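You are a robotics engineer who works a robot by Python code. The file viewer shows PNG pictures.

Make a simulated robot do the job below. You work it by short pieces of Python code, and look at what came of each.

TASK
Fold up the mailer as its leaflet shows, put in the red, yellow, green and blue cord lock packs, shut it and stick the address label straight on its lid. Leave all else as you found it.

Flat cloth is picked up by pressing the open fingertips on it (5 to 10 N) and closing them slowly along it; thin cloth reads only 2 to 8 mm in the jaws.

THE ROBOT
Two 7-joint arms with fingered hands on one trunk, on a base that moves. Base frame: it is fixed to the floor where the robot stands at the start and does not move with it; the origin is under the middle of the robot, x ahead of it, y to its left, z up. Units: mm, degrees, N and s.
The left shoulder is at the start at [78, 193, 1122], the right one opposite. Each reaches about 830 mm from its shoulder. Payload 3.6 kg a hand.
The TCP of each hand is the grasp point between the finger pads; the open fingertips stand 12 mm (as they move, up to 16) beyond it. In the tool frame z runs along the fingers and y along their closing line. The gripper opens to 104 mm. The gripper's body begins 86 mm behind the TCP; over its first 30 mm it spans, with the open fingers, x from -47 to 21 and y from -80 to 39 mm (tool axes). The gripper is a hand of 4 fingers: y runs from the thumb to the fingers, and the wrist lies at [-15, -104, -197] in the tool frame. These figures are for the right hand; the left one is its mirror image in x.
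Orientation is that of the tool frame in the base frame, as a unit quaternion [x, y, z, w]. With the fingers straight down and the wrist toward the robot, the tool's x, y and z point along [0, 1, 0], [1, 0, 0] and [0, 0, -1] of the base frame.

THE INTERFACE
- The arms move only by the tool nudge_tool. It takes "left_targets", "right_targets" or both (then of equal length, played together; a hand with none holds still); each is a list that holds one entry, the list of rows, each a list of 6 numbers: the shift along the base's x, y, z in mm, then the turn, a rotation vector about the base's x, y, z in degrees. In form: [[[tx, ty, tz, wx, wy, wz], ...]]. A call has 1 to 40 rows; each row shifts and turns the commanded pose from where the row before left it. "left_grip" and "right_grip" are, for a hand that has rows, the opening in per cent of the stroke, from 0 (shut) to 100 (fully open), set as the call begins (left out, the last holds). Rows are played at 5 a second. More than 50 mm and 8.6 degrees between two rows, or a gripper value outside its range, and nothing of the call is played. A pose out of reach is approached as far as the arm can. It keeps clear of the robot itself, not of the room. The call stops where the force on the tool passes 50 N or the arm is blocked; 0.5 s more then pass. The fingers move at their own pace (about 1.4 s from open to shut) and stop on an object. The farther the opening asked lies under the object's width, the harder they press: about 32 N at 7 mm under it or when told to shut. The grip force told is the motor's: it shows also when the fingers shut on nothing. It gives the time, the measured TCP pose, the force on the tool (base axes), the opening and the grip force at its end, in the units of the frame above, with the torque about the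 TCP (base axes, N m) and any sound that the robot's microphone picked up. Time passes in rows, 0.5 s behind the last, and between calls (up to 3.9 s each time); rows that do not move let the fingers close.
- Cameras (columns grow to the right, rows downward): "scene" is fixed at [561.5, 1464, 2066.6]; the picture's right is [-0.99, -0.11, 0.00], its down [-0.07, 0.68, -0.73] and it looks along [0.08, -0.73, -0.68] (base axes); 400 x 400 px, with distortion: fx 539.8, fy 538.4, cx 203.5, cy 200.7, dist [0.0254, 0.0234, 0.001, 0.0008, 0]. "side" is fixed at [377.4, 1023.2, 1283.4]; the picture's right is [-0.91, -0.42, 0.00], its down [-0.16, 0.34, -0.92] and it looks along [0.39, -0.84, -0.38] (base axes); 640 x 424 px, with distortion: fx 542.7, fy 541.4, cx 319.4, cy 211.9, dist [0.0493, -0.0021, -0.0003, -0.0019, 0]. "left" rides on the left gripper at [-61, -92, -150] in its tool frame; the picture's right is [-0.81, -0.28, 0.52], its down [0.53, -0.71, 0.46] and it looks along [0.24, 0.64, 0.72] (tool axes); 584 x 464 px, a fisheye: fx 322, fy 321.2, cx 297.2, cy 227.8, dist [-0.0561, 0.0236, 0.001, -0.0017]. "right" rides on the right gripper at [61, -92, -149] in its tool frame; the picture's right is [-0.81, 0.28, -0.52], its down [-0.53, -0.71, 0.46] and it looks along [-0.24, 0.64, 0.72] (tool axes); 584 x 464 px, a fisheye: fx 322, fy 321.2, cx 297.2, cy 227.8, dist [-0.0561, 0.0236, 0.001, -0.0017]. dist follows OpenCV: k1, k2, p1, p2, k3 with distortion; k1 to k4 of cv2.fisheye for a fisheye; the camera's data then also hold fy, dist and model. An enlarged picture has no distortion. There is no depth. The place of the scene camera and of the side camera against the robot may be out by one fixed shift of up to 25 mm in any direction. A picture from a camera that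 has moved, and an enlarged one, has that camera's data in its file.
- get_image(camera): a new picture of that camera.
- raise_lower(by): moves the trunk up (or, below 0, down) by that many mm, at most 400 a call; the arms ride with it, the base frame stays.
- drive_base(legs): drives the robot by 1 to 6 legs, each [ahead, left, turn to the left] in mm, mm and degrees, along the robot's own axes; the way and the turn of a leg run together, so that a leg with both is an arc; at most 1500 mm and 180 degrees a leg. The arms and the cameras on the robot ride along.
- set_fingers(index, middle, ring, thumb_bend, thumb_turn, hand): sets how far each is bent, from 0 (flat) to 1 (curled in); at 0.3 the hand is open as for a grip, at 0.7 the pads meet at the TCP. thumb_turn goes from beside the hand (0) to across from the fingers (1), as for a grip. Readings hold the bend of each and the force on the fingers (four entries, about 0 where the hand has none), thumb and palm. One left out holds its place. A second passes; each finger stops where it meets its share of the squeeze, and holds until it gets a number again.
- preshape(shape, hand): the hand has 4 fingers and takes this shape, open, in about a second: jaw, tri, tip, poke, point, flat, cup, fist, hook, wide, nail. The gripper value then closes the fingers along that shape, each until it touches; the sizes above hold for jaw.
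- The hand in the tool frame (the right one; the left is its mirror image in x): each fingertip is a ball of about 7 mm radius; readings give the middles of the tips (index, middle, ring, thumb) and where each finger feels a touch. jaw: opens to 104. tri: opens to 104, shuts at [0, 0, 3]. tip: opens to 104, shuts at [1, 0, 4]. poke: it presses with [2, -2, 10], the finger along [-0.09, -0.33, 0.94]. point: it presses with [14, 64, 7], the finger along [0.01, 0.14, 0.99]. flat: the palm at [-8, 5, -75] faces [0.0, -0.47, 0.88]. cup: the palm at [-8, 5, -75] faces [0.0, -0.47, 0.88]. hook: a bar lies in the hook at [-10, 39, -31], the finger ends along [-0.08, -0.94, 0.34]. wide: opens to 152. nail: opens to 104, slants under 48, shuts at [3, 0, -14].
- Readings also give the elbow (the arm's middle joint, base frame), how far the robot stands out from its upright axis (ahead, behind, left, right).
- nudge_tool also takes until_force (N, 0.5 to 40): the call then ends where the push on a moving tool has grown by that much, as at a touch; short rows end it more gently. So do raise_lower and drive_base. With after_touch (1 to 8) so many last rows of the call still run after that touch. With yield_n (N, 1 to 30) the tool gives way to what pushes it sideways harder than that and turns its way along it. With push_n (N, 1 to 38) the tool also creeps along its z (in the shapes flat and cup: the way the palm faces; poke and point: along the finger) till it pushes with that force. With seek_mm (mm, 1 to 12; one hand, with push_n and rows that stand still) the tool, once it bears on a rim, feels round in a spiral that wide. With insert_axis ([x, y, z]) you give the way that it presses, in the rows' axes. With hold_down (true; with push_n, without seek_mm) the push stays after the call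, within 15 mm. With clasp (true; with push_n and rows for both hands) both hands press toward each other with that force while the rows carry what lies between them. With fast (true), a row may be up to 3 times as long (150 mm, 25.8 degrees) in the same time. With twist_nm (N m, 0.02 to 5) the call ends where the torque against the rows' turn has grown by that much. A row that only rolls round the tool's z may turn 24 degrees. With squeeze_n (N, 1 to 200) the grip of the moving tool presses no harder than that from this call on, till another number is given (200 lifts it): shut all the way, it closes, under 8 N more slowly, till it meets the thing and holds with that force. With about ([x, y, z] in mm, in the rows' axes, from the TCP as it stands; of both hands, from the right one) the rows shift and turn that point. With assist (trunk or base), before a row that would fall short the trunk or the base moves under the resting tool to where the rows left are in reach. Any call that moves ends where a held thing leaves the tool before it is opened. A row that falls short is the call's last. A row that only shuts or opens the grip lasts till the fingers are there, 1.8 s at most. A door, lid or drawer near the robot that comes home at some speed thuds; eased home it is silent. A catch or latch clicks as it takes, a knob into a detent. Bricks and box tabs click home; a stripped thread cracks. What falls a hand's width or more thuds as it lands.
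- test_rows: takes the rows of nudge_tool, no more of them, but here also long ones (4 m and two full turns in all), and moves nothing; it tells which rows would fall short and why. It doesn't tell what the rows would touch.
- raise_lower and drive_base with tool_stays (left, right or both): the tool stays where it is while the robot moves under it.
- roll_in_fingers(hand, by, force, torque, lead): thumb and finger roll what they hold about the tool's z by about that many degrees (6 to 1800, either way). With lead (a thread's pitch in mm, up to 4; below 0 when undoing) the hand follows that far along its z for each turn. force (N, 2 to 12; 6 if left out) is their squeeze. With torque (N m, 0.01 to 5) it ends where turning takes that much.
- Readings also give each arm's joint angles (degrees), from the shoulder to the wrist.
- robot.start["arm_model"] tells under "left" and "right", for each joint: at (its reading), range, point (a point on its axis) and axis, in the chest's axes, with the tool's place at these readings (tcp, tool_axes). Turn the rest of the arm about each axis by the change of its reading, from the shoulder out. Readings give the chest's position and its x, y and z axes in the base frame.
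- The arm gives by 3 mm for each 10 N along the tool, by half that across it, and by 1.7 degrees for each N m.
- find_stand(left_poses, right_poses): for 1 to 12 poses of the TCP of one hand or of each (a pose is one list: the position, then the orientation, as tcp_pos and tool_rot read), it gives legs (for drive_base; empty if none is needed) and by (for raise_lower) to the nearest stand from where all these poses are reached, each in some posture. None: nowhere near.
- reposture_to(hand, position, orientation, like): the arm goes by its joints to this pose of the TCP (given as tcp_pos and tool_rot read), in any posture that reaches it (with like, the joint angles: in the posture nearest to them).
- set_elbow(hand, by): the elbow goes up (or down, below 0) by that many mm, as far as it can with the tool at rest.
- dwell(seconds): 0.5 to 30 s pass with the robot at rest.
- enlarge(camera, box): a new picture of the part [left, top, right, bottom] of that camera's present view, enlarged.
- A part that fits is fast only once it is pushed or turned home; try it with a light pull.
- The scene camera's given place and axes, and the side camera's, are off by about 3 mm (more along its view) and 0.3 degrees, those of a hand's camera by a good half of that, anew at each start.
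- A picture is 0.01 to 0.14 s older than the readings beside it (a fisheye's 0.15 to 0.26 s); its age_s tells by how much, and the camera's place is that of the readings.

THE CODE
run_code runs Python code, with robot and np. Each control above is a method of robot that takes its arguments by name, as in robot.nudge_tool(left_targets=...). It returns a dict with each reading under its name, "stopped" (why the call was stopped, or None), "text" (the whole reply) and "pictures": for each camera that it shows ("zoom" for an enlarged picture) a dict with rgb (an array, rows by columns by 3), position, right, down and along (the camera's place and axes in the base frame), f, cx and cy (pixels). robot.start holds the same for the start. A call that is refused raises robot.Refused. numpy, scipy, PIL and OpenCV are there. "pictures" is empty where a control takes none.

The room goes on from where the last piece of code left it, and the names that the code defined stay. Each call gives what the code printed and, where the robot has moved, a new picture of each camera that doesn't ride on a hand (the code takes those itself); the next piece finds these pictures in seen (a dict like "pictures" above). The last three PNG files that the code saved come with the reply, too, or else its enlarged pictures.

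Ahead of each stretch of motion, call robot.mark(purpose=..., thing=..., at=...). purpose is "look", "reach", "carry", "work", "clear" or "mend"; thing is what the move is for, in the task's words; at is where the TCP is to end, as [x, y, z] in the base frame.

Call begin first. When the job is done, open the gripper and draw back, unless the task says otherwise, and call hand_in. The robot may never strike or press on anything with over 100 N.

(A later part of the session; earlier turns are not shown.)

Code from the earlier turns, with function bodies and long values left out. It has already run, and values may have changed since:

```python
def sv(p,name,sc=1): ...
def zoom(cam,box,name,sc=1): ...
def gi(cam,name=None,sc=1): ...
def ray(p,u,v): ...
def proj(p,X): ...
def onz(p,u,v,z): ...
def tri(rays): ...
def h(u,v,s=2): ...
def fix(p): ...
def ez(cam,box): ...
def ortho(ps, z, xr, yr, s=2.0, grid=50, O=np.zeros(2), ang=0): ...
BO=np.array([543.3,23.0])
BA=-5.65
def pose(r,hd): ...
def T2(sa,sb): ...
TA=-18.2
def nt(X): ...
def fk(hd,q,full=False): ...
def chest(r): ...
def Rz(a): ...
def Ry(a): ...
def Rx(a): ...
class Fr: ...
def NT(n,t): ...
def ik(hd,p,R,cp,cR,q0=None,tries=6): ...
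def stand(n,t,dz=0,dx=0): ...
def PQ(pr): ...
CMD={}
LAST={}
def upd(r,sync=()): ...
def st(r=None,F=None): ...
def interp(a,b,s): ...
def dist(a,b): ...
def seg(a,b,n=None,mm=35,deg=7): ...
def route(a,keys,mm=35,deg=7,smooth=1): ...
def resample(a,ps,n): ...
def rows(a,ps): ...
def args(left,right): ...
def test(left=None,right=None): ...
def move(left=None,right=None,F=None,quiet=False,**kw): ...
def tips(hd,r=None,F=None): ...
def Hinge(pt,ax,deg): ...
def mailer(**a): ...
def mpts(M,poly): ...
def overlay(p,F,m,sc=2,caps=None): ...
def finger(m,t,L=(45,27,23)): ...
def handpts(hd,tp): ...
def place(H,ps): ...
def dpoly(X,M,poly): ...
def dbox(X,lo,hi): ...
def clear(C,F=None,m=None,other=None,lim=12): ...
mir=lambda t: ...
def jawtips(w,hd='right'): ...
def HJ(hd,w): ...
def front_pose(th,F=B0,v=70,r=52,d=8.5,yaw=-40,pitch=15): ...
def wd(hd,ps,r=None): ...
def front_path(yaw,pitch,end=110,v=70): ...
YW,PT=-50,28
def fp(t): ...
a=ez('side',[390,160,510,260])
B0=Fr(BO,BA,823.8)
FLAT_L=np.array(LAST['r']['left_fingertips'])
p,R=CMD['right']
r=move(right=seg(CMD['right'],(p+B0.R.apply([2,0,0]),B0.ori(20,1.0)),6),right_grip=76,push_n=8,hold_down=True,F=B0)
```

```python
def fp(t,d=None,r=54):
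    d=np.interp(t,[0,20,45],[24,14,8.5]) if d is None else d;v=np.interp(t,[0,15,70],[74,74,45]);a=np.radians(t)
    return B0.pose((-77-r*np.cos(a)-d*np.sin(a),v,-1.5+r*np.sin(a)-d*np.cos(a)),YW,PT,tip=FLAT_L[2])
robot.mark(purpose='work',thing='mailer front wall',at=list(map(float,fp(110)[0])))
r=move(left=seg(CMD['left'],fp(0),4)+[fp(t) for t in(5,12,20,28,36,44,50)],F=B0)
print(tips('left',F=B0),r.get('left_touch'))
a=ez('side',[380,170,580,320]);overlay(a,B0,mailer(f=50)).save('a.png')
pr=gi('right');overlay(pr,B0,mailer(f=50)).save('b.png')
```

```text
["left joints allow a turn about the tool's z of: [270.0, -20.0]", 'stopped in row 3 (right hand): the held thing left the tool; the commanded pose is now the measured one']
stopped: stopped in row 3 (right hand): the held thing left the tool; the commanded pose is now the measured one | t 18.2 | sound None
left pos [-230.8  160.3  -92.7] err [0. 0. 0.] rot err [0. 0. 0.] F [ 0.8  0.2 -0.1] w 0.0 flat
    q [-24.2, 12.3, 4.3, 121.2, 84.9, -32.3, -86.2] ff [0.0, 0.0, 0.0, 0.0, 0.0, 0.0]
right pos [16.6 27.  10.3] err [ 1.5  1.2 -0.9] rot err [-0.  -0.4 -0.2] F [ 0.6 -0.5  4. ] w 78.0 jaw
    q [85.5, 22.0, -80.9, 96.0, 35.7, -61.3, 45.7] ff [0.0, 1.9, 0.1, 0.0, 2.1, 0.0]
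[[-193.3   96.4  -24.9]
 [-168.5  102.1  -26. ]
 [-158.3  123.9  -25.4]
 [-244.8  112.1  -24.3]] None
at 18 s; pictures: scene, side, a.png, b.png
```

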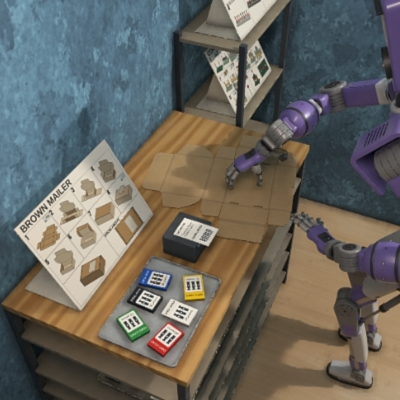

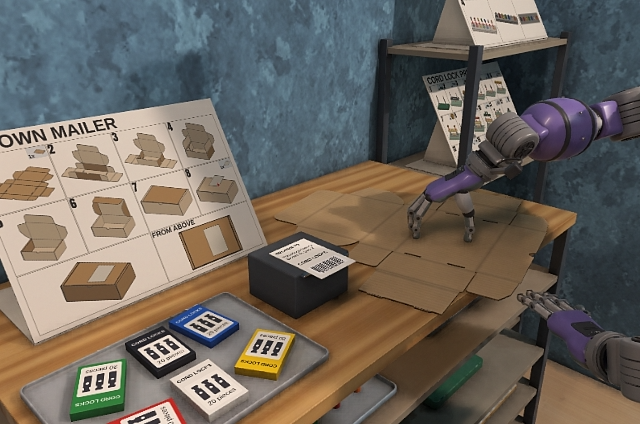

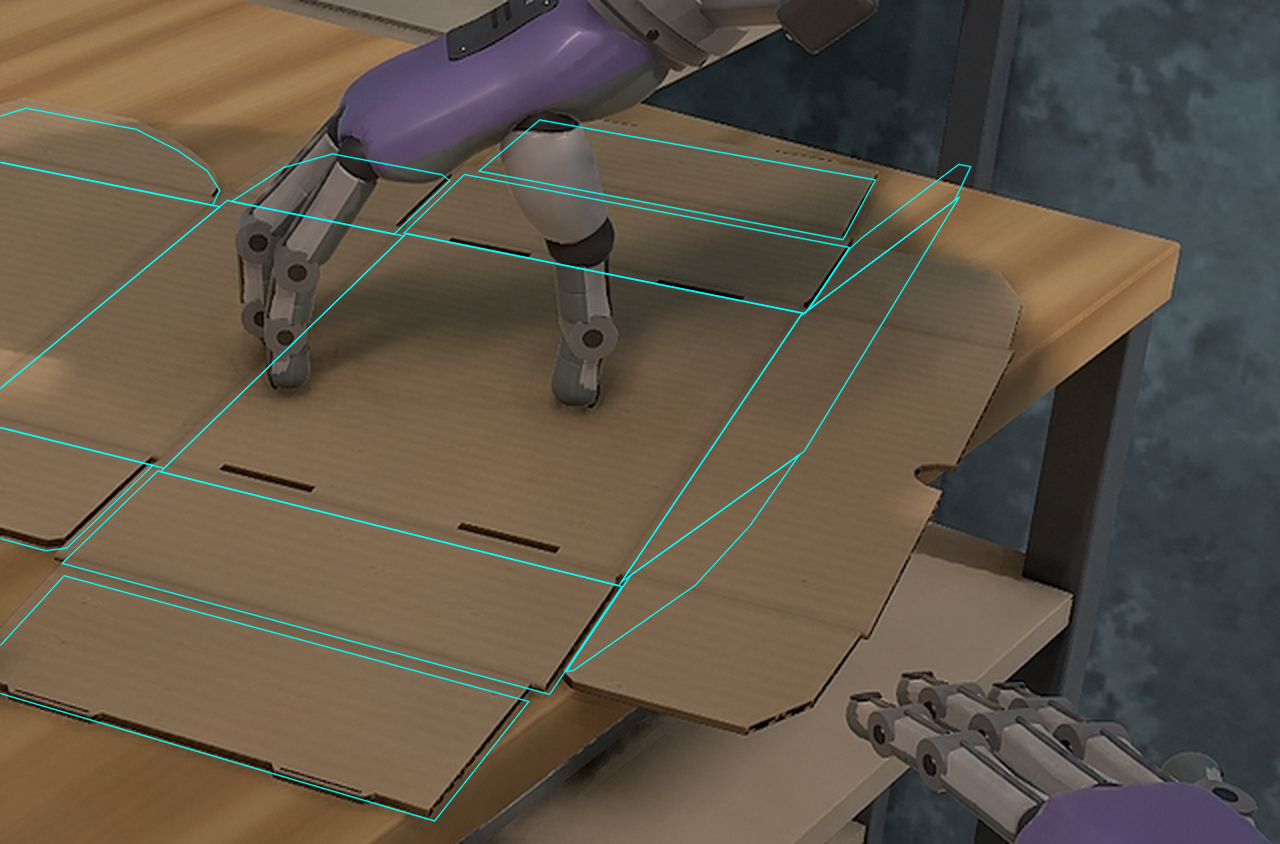

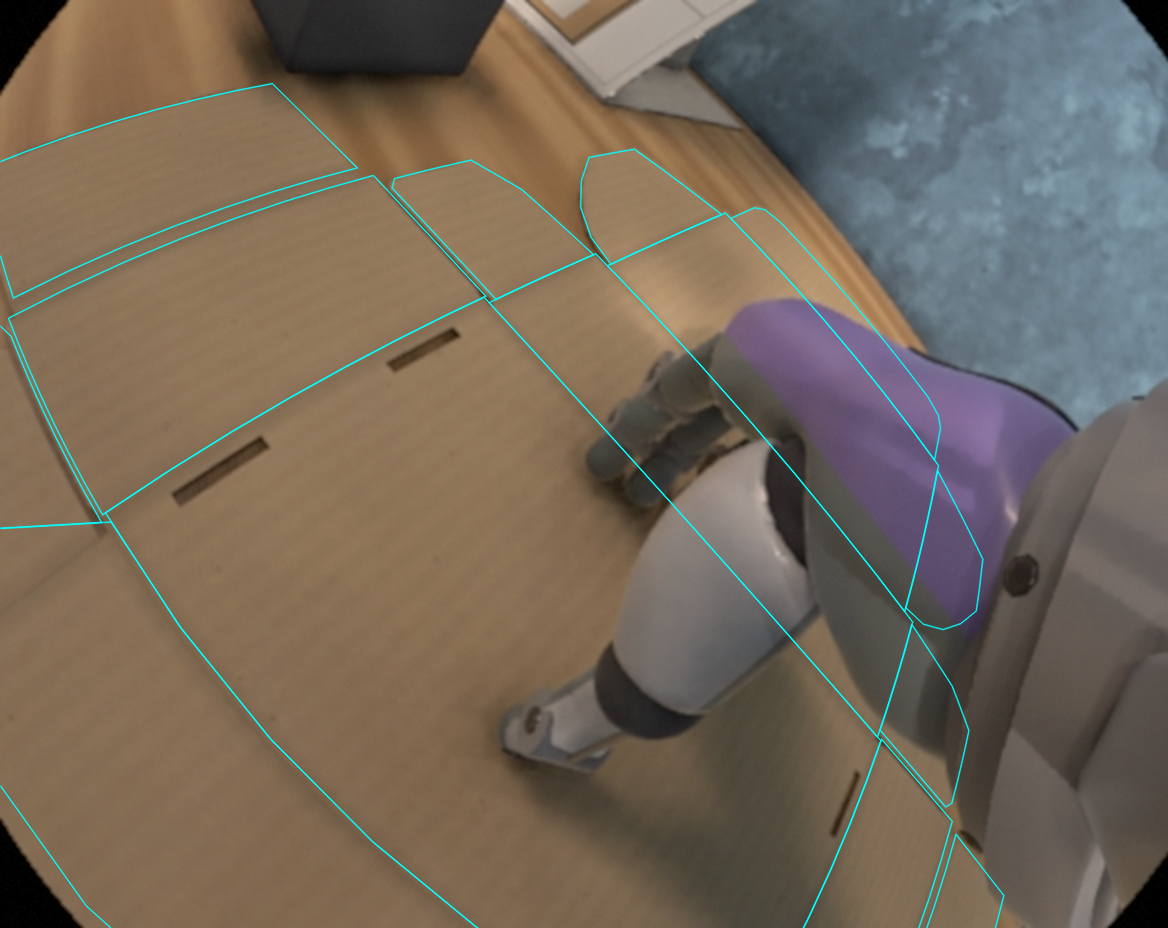

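```python
r=LAST['r'];print(r['right_fingertips'],r['right_finger_force'],r['right_bend'])
CMD['right']=pose(r,'right');p,R=CMD['right']
r=move(right=seg(CMD['right'],(p,R),4),push_n=9,hold_down=True,F=B0)
print(r['right_fingertips'],r['right_finger_force'],r['right_bend'])
if r['stopped'] is None:
    r=move(left=seg(CMD['left'],fp(0),3)+[fp(t) for t in(5,12,20,28,36,44,50)],F=B0)
    print(tips('left',F=B0),r.get('left_touch'))
a=ez('side',[380,170,580,320]);overlay(a,B0,mailer(f=50)).save('a.png')
pr=gi('right');overlay(pr,B0,mailer(f=50)).save('b.png')
```

```text
[[5.5, 46.1, 3.7], [-11.1, 47.6, 2.9], [-27.0, 46.7, -0.8], [0.1, -50.5, 1.2]] 0.1 [0.4, 0.4, 0.4, 0.39, 0.99]
["right joints allow a turn about the tool's z of: [130.0, -110.0]"]
stopped: None | t 19.5 | sound None
left pos [-230.6  160.   -92.7] err [ 0.2 -0.3  0. ] rot err [ 0.1 -0.   0.1] F [-0.7  0.3  0.4] w 0.0 flat
    q [-24.2, 12.3, 4.3, 121.2, 84.8, -32.3, -86.2] ff [0.0, 0.1, 0.0, 0.0, 0.1, 0.0]
right pos [16.3 27.1 10.6] err [0. 0. 0.] rot err [0. 0. 0.] F [-2.3 -2.   9.8] w 77.3 jaw
    q [85.3, 22.1, -80.9, 96.3, 35.2, -61.2, 45.9] ff [0.0, 4.2, 0.0, 0.0, 5.4, 0.0]
[[5.5, 46.1, 3.7], [-11.6, 46.6, 3.9], [-27.0, 46.7, -0.8], [0.1, -50.5, 1.2]] 0.0 [0.4, 0.39, 0.4, 0.4, 0.99]
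["left joints allow a turn about the tool's z of: [280.0, -10.0]"]
stopped: None | t 22.0 | sound None
left pos [-192.    92.2  -33.7] err [-1.   0.4 -1.1] rot err [0.1 0.2 0.1] F [-2.   1.5 -4.9] w 0.0 flat
    q [-15.4, 11.4, -5.4, 132.8, 47.0, -35.6, -47.7] ff [0.0, 0.4, 5.2, 0.0, 0.0, 0.0]
right pos [17.4 24.5 10.9] err [ 0.8 -2.7  0.3] rot err [-0.1  0.6  0. ] F [ 2.  -0.7  9.4] w 74.0 jaw
    q [85.8, 21.9, -80.8, 95.8, 36.3, -61.6, 45.2] ff [0.0, 0.0, 0.0, 0.1, 9.9, 0.0]
[[-153.8   28.3   33.6]
 [-129.1   34.    32.4]
 [-120.6   55.5   26.7]
 [-205.4   43.8   34.7]] [None, [15.6, 110.2, -25.1], [36.1, 101.0, -19.2], None]
at 22 s; pictures: scene, side, a.png, b.png
```

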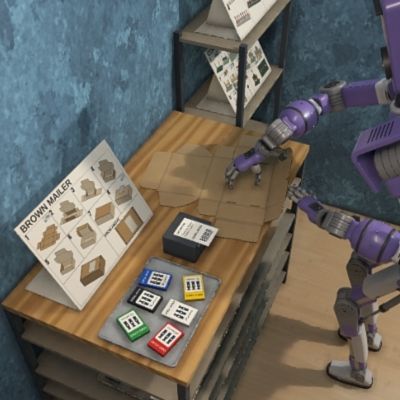

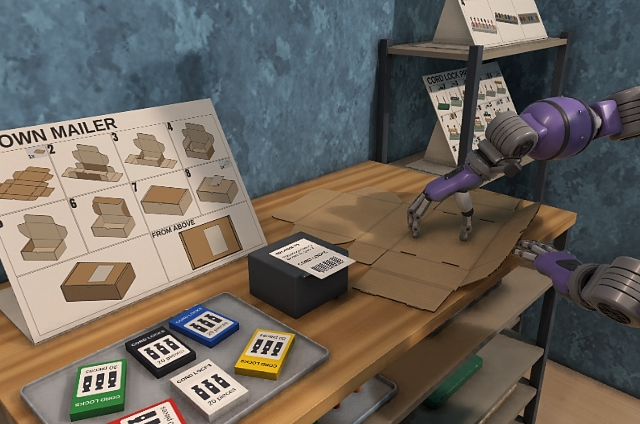

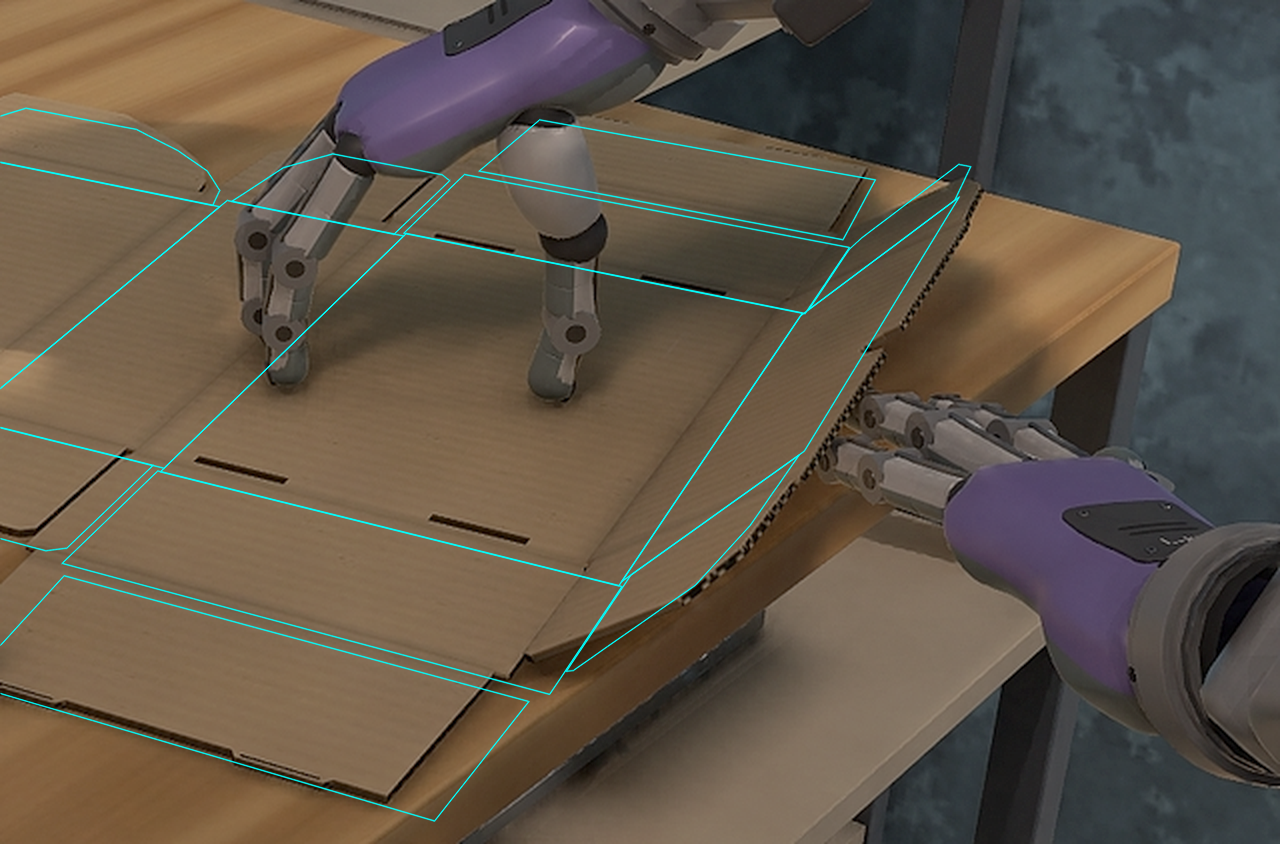

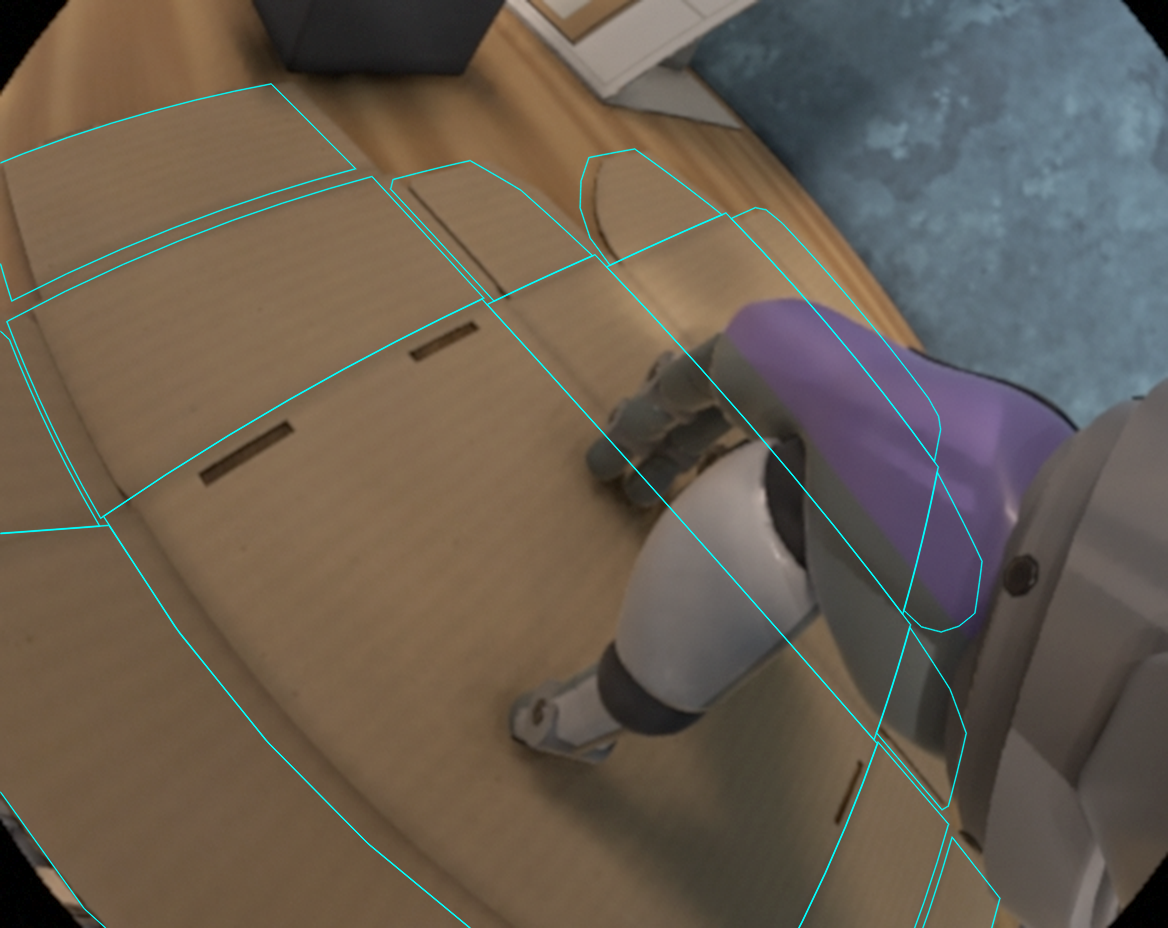

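```python
SH=np.array([-5.5,1.5,-2.2])
r=LAST['r'];print(r['right_fingertips'],r['right_finger_force'],r['right_bend'],r['right_touch'],tips('right',F=B0),r['right_ft_torque'],r['left_ft_torque'])
a=ez('side',[380,170,580,320])
SL={'L1':(40.5,115),'L2':(-40.5,115),'R1':(40.5,-115),'R2':(-40.5,-115)}
obs={'L1':dict(s=(241,470),r=(444,342)),'L2':dict(s=(479,529),r=(247,453)),'R1':dict(s=(474,243)),'R2':dict(s=(683,285),r=(849,793))}
for k,o in obs.items():
    if len(o)==2: X,e=tri([ray(a,*h(*o['s'])),ray(pr,*h(*o['r']))]);print(k,B0.inv(X),e)
    print(k,B0.inv(onz(a,*h(*o['s']),823.8)), B0.inv(onz(pr,*h(*o['r']),823.8)) if 'r' in o else '')
c=ez('scene',[200,130,320,250]);overlay(c,B0,mailer(f=50),2.5).save('a.png')
pl=gi('left');overlay(pl,B0,mailer(f=50)).save('b.png')
```

```text
[[5.5, 46.1, 3.7], [-10.8, 46.8, 3.9], [-27.0, 46.7, -0.8], [-0.7, -42.7, 3.7]] 0.1 [0.4, 0.4, 0.4, 0.43, 0.99] [None, None, None, [3.6, -47.6, 12.2]] [[ 58.8  45.6   7.7]
 [ 65.1  30.6   7.5]
 [ 70.5  15.3  12.2]
 [-22.4   9.1   6.8]] [-0.09, 0.49, 0.05] [0.11, 0.25, 0.05]
L1 [ 50.7 113.5  -1.3] [1.4, 1.4]
L1 [ 51.4 114.3   0. ] [ 47.7 112.7   0. ]
L2 [-30.8 114.2  -0.7] [1.2, 1.2]
L2 [-29.9 114.7   0. ] [-32.3 113.7   0. ]
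R1 [  47.7 -117.     0. ] 
R2 [-35.3 -33.1  55.7] [26.1, 26.1]
R2 [ -33.7 -116.8    0. ] [  45.2 -115.     0. ]
at 22 s; pictures: a.png, b.png
```

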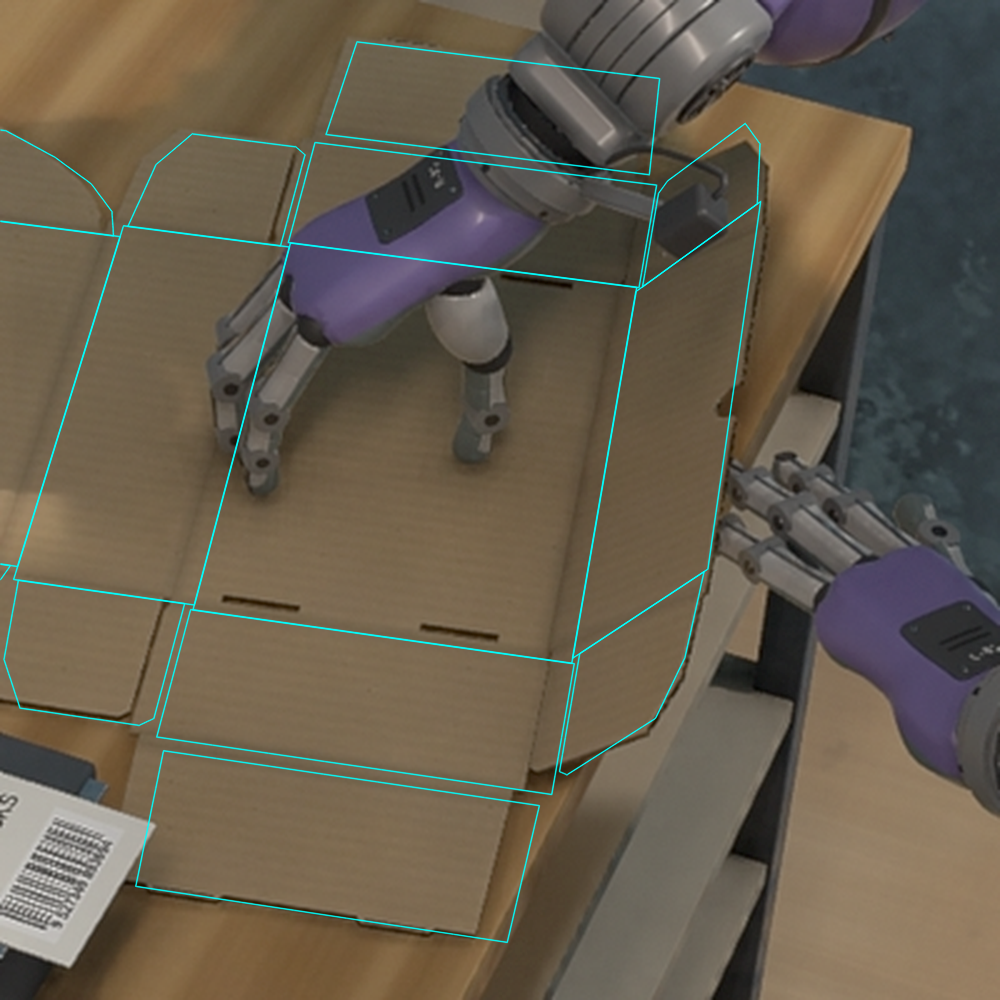

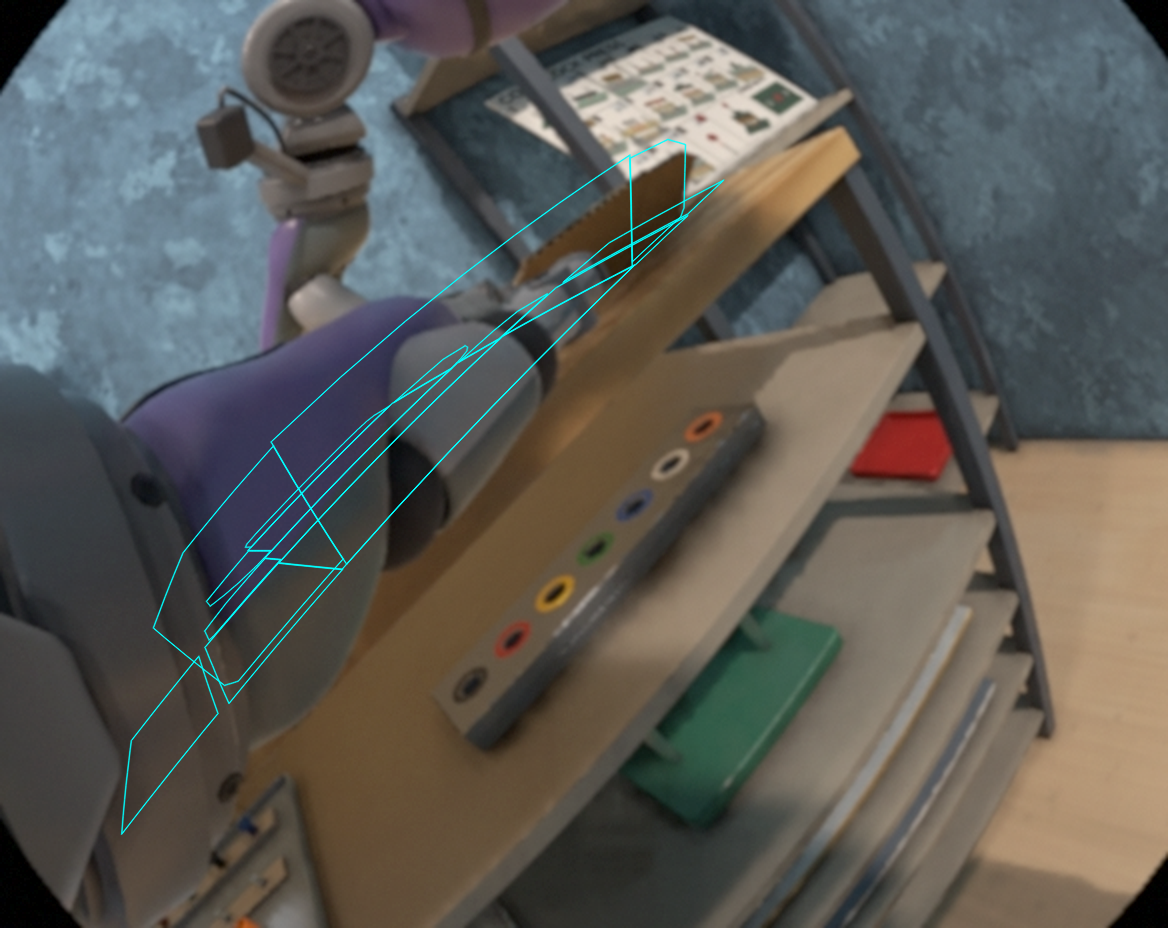

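```python
CMD['right']=pose(LAST['r'],'right');p,R=CMD['right']
r=move(right=seg(CMD['right'],(p,R),6),push_n=20,hold_down=True,F=B0)
print(r['right_fingertips'],r['right_finger_force'],r['right_bend'],r['right_touch'],tips('right',F=B0))
def reframe(F,du,dv,da): return Fr(F.P(du,dv,0)[:2],F.a+da,F.o[2])
B=reframe(B0,8,-1,-0.8)
a=ez('side',[380,170,580,320]);overlay(a,B,mailer(f=39)).save('a.png')
pr=gi('right');overlay(pr,B,mailer(f=39)).save('b.png')
```

```text
["right joints allow a turn about the tool's z of: [130.0, -110.0]"]
stopped: None | t 23.7 | sound None
left pos [-191.1   91.3  -32.9] err [-0.2 -0.6 -0.3] rot err [-0.1 -0.1  0.1] F [-3.7  1.2 -3.1] w 0.0 flat
    q [-15.5, 11.6, -5.5, 132.9, 47.4, -35.2, -48.1] ff [0.0, 0.0, 4.9, 0.0, 0.0, 0.0]
right pos [21.2 24.8 10.1] err [0. 0. 0.] rot err [0. 0. 0.] F [ 8.1 -1.4 18.2] w 79.0 jaw
    q [85.9, 21.4, -80.7, 94.7, 36.8, -61.3, 44.5] ff [0.0, 3.1, 0.0, 0.0, 15.6, 0.0]
[[5.5, 46.1, 3.7], [-11.4, 46.7, 3.9], [-27.0, 46.7, -0.8], [0.0, -46.2, 3.2]] 0.0 [0.4, 0.39, 0.4, 0.39, 0.99] [None, [-8.6, 48.2, 12.4], None, [3.1, -52.0, 11.1]] [[ 62.5  46.    6.7]
 [ 68.9  30.4   6.5]
 [ 74.3  15.7  11.2]
 [-22.1   8.7   6.6]]
at 24 s; pictures: scene, side, a.png, b.png
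```

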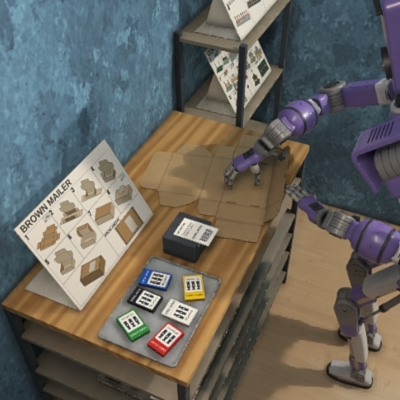

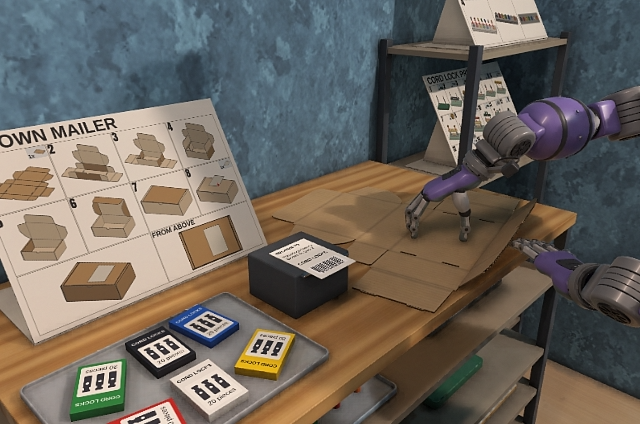

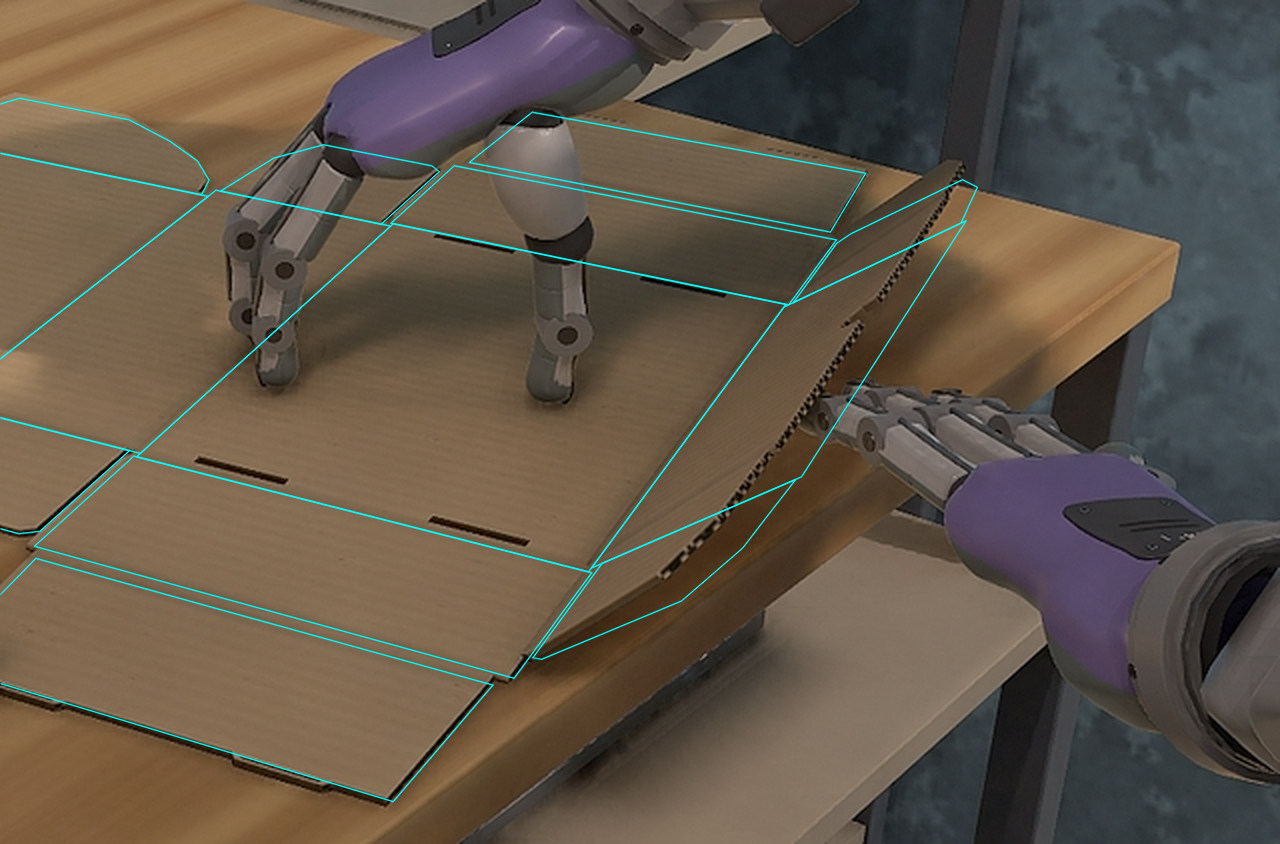

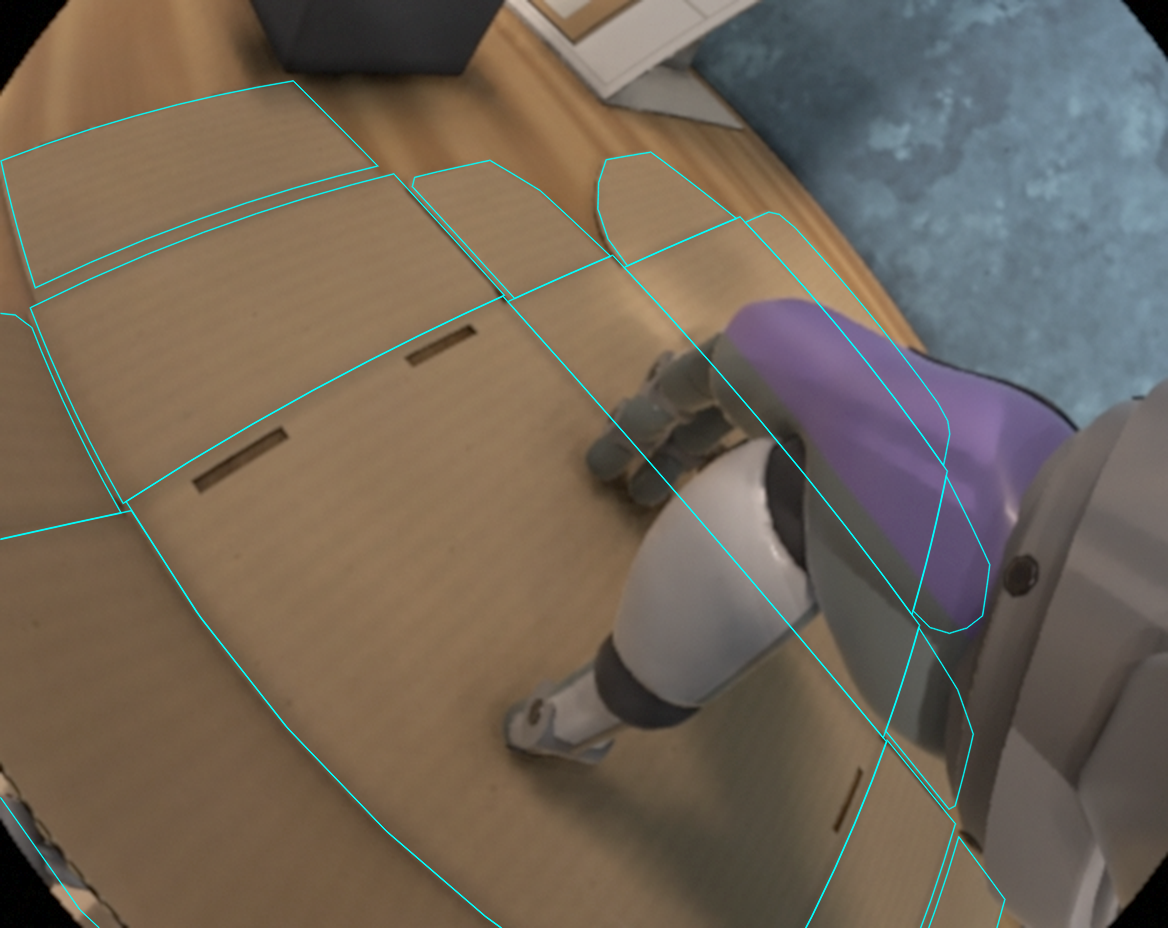

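```python
def fp(t,d=8.5,r=58,v=45):
    a=np.radians(t)
    return B.pose((-77-r*np.cos(a)-d*np.sin(a),v,-1.5+r*np.sin(a)-d*np.cos(a)),YW,PT,tip=FLAT_L[2])
print(tips('left',F=B))
ps=[fp(t,r=np.interp(t,[50,80],[60,58])) for t in(55,62,70,78,86,94,101,107,110)]
robot.mark(purpose='work',thing='mailer front wall',at=list(map(float,ps[-1][0])))
r=move(left=ps,F=B)
print(tips('left',F=B),r.get('left_touch'))
a=ez('side',[380,170,580,320]);overlay(a,B,mailer(f=110)).save('a.png')
pr=gi('right');overlay(pr,B,mailer(f=110)).save('b.png')
```

```text
[[-161.8   26.2   34.7]
 [-137.1   32.2   33.7]
 [-127.2   53.4   36.9]
 [-213.5   41.1   35.5]]
["left joints allow a turn about the tool's z of: [160.0, -10.0]"]
stopped: None | t 26.0 | sound None
left pos [-139.8   80.4   -9.8] err [-2.  -0.8  1.3] rot err [-0.1 -0.6 -0.2] F [-3.7 -0.7 -0.6] w 0.0 flat
    q [-1.6, 14.0, -5.7, 130.9, 43.1, -43.2, -36.8] ff [0.0, 0.1, 3.9, 0.1, 0.1, 0.0]
right pos [11.  27.5 10.1] err [-1.6  1.7  0. ] rot err [ 0.2 -0.9 -0.5] F [ 1.4 -0.9 21.7] w 80.5 jaw
    q [85.4, 21.7, -80.6, 95.6, 35.3, -61.2, 45.7] ff [0.1, 8.1, 0.0, 0.0, 13.3, 0.1]
[[-103.    16.3   58.1]
 [ -78.2   21.9   57.3]
 [ -66.    42.4   60.4]
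 [-154.4   32.1   58.4]] [None, None, [36.5, 106.3, -24.7], None]
at 26 s; pictures: scene, side, a.png, b.png
```

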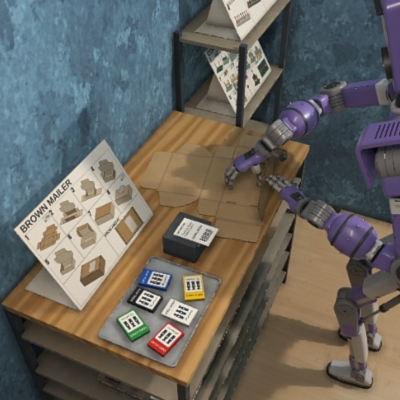

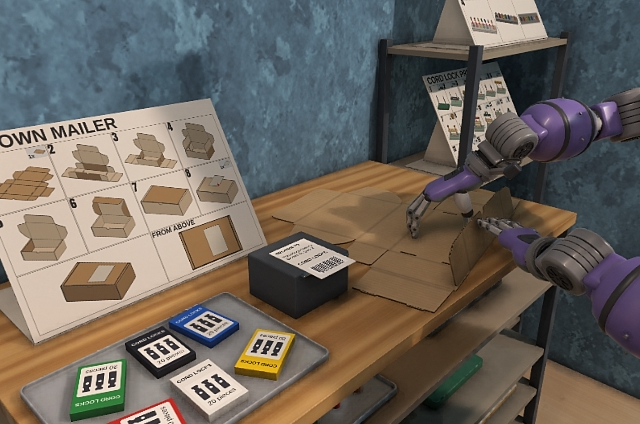

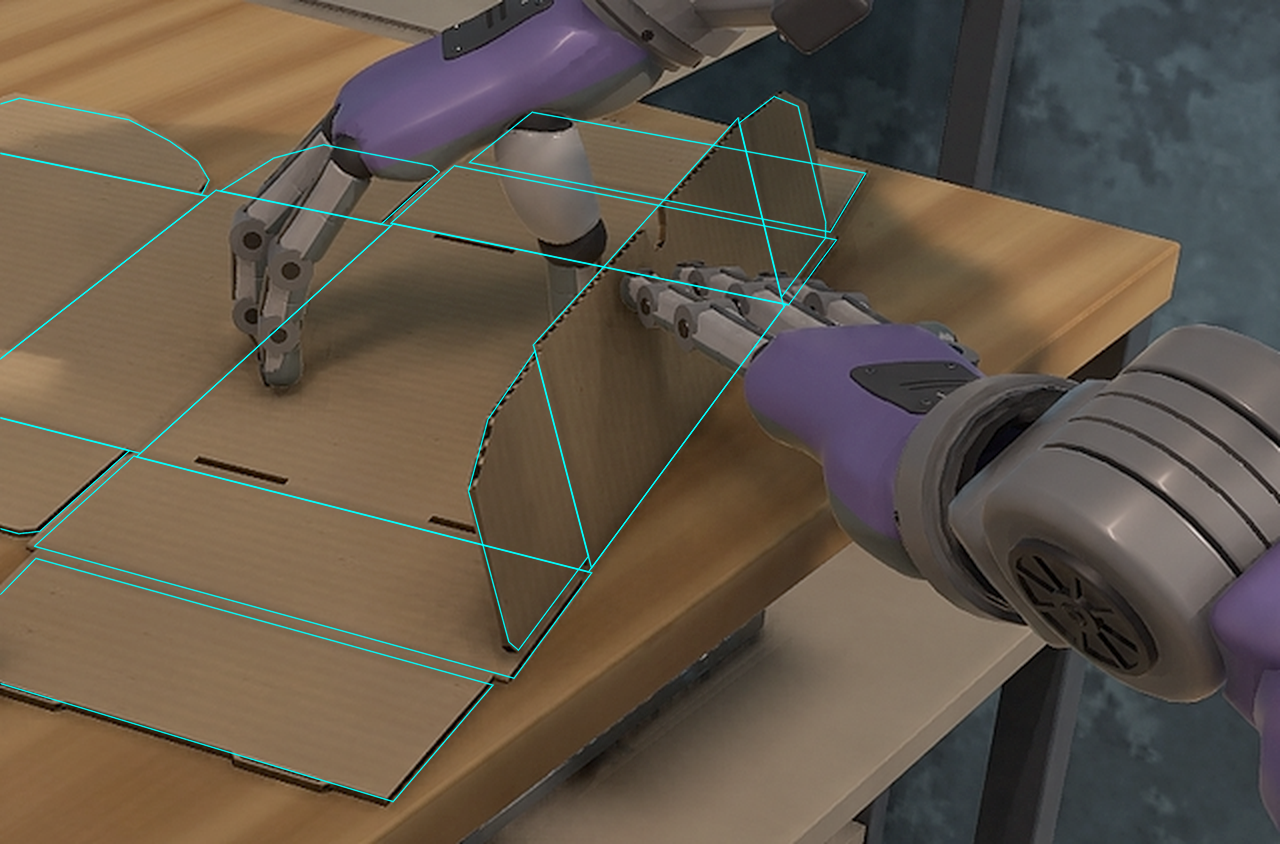

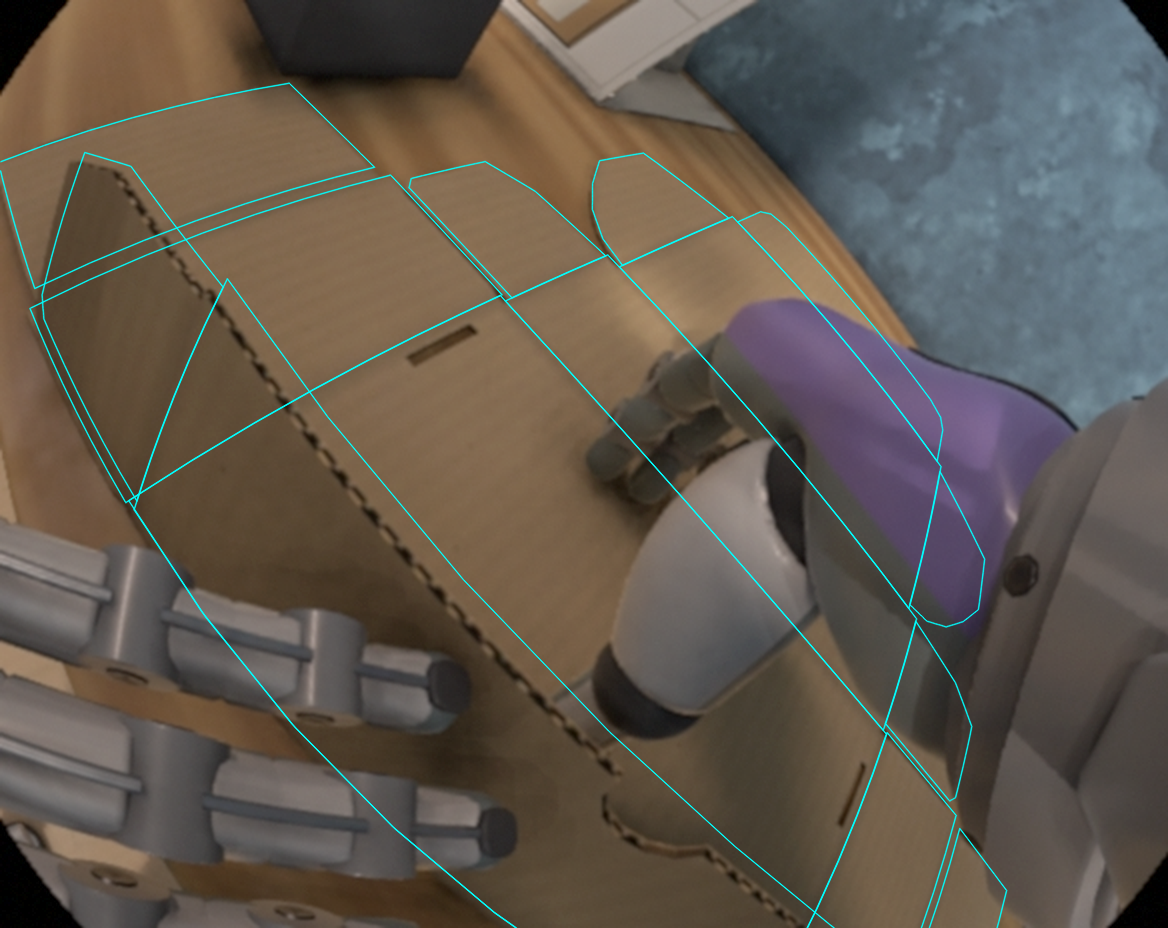

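```python
ps=[fp(t) for t in(102,92,82,72,64)]
robot.mark(purpose='clear',thing='mailer front wall',at=list(map(float,ps[-1][0])))
r=move(left=ps,F=B)
print(tips('left',F=B),r.get('left_touch'))
a=ez('side',[380,170,580,320]);overlay(a,B,mailer(f=80)).save('a.png')
pr=gi('right');overlay(pr,B,mailer(f=80)).save('b.png')
```

```text
["left joints allow a turn about the tool's z of: [290.0, -10.0]"]
stopped: None | t 27.5 | sound None
left pos [-183.7   80.8  -18.3] err [-1.  -0.6  1.8] rot err [-0.1 -0.4  0.2] F [-1.3  0.9  1. ] w 0.0 flat
    q [-10.8, 13.4, -7.2, 134.1, 42.1, -37.9, -40.2] ff [0.0, 0.0, 0.8, 0.0, 0.0, 0.1]
right pos [10.4 28.9 10.9] err [-2.1  3.2  0.8] rot err [ 0.2 -0.6 -0.3] F [-3.9 -0.6 20.5] w 78.8 jaw
    q [85.4, 21.7, -80.6, 95.7, 35.6, -61.4, 45.6] ff [0.0, 7.7, 0.0, 0.0, 14.1, 0.0]
[[-146.1   17.    49.5]
 [-121.4   22.7   48.6]
 [-111.9   46.    46.5]
 [-197.7   32.4   50. ]] [None, None, [37.7, 101.7, -19.8], None]
at 28 s; pictures: scene, side, a.png, b.png
```

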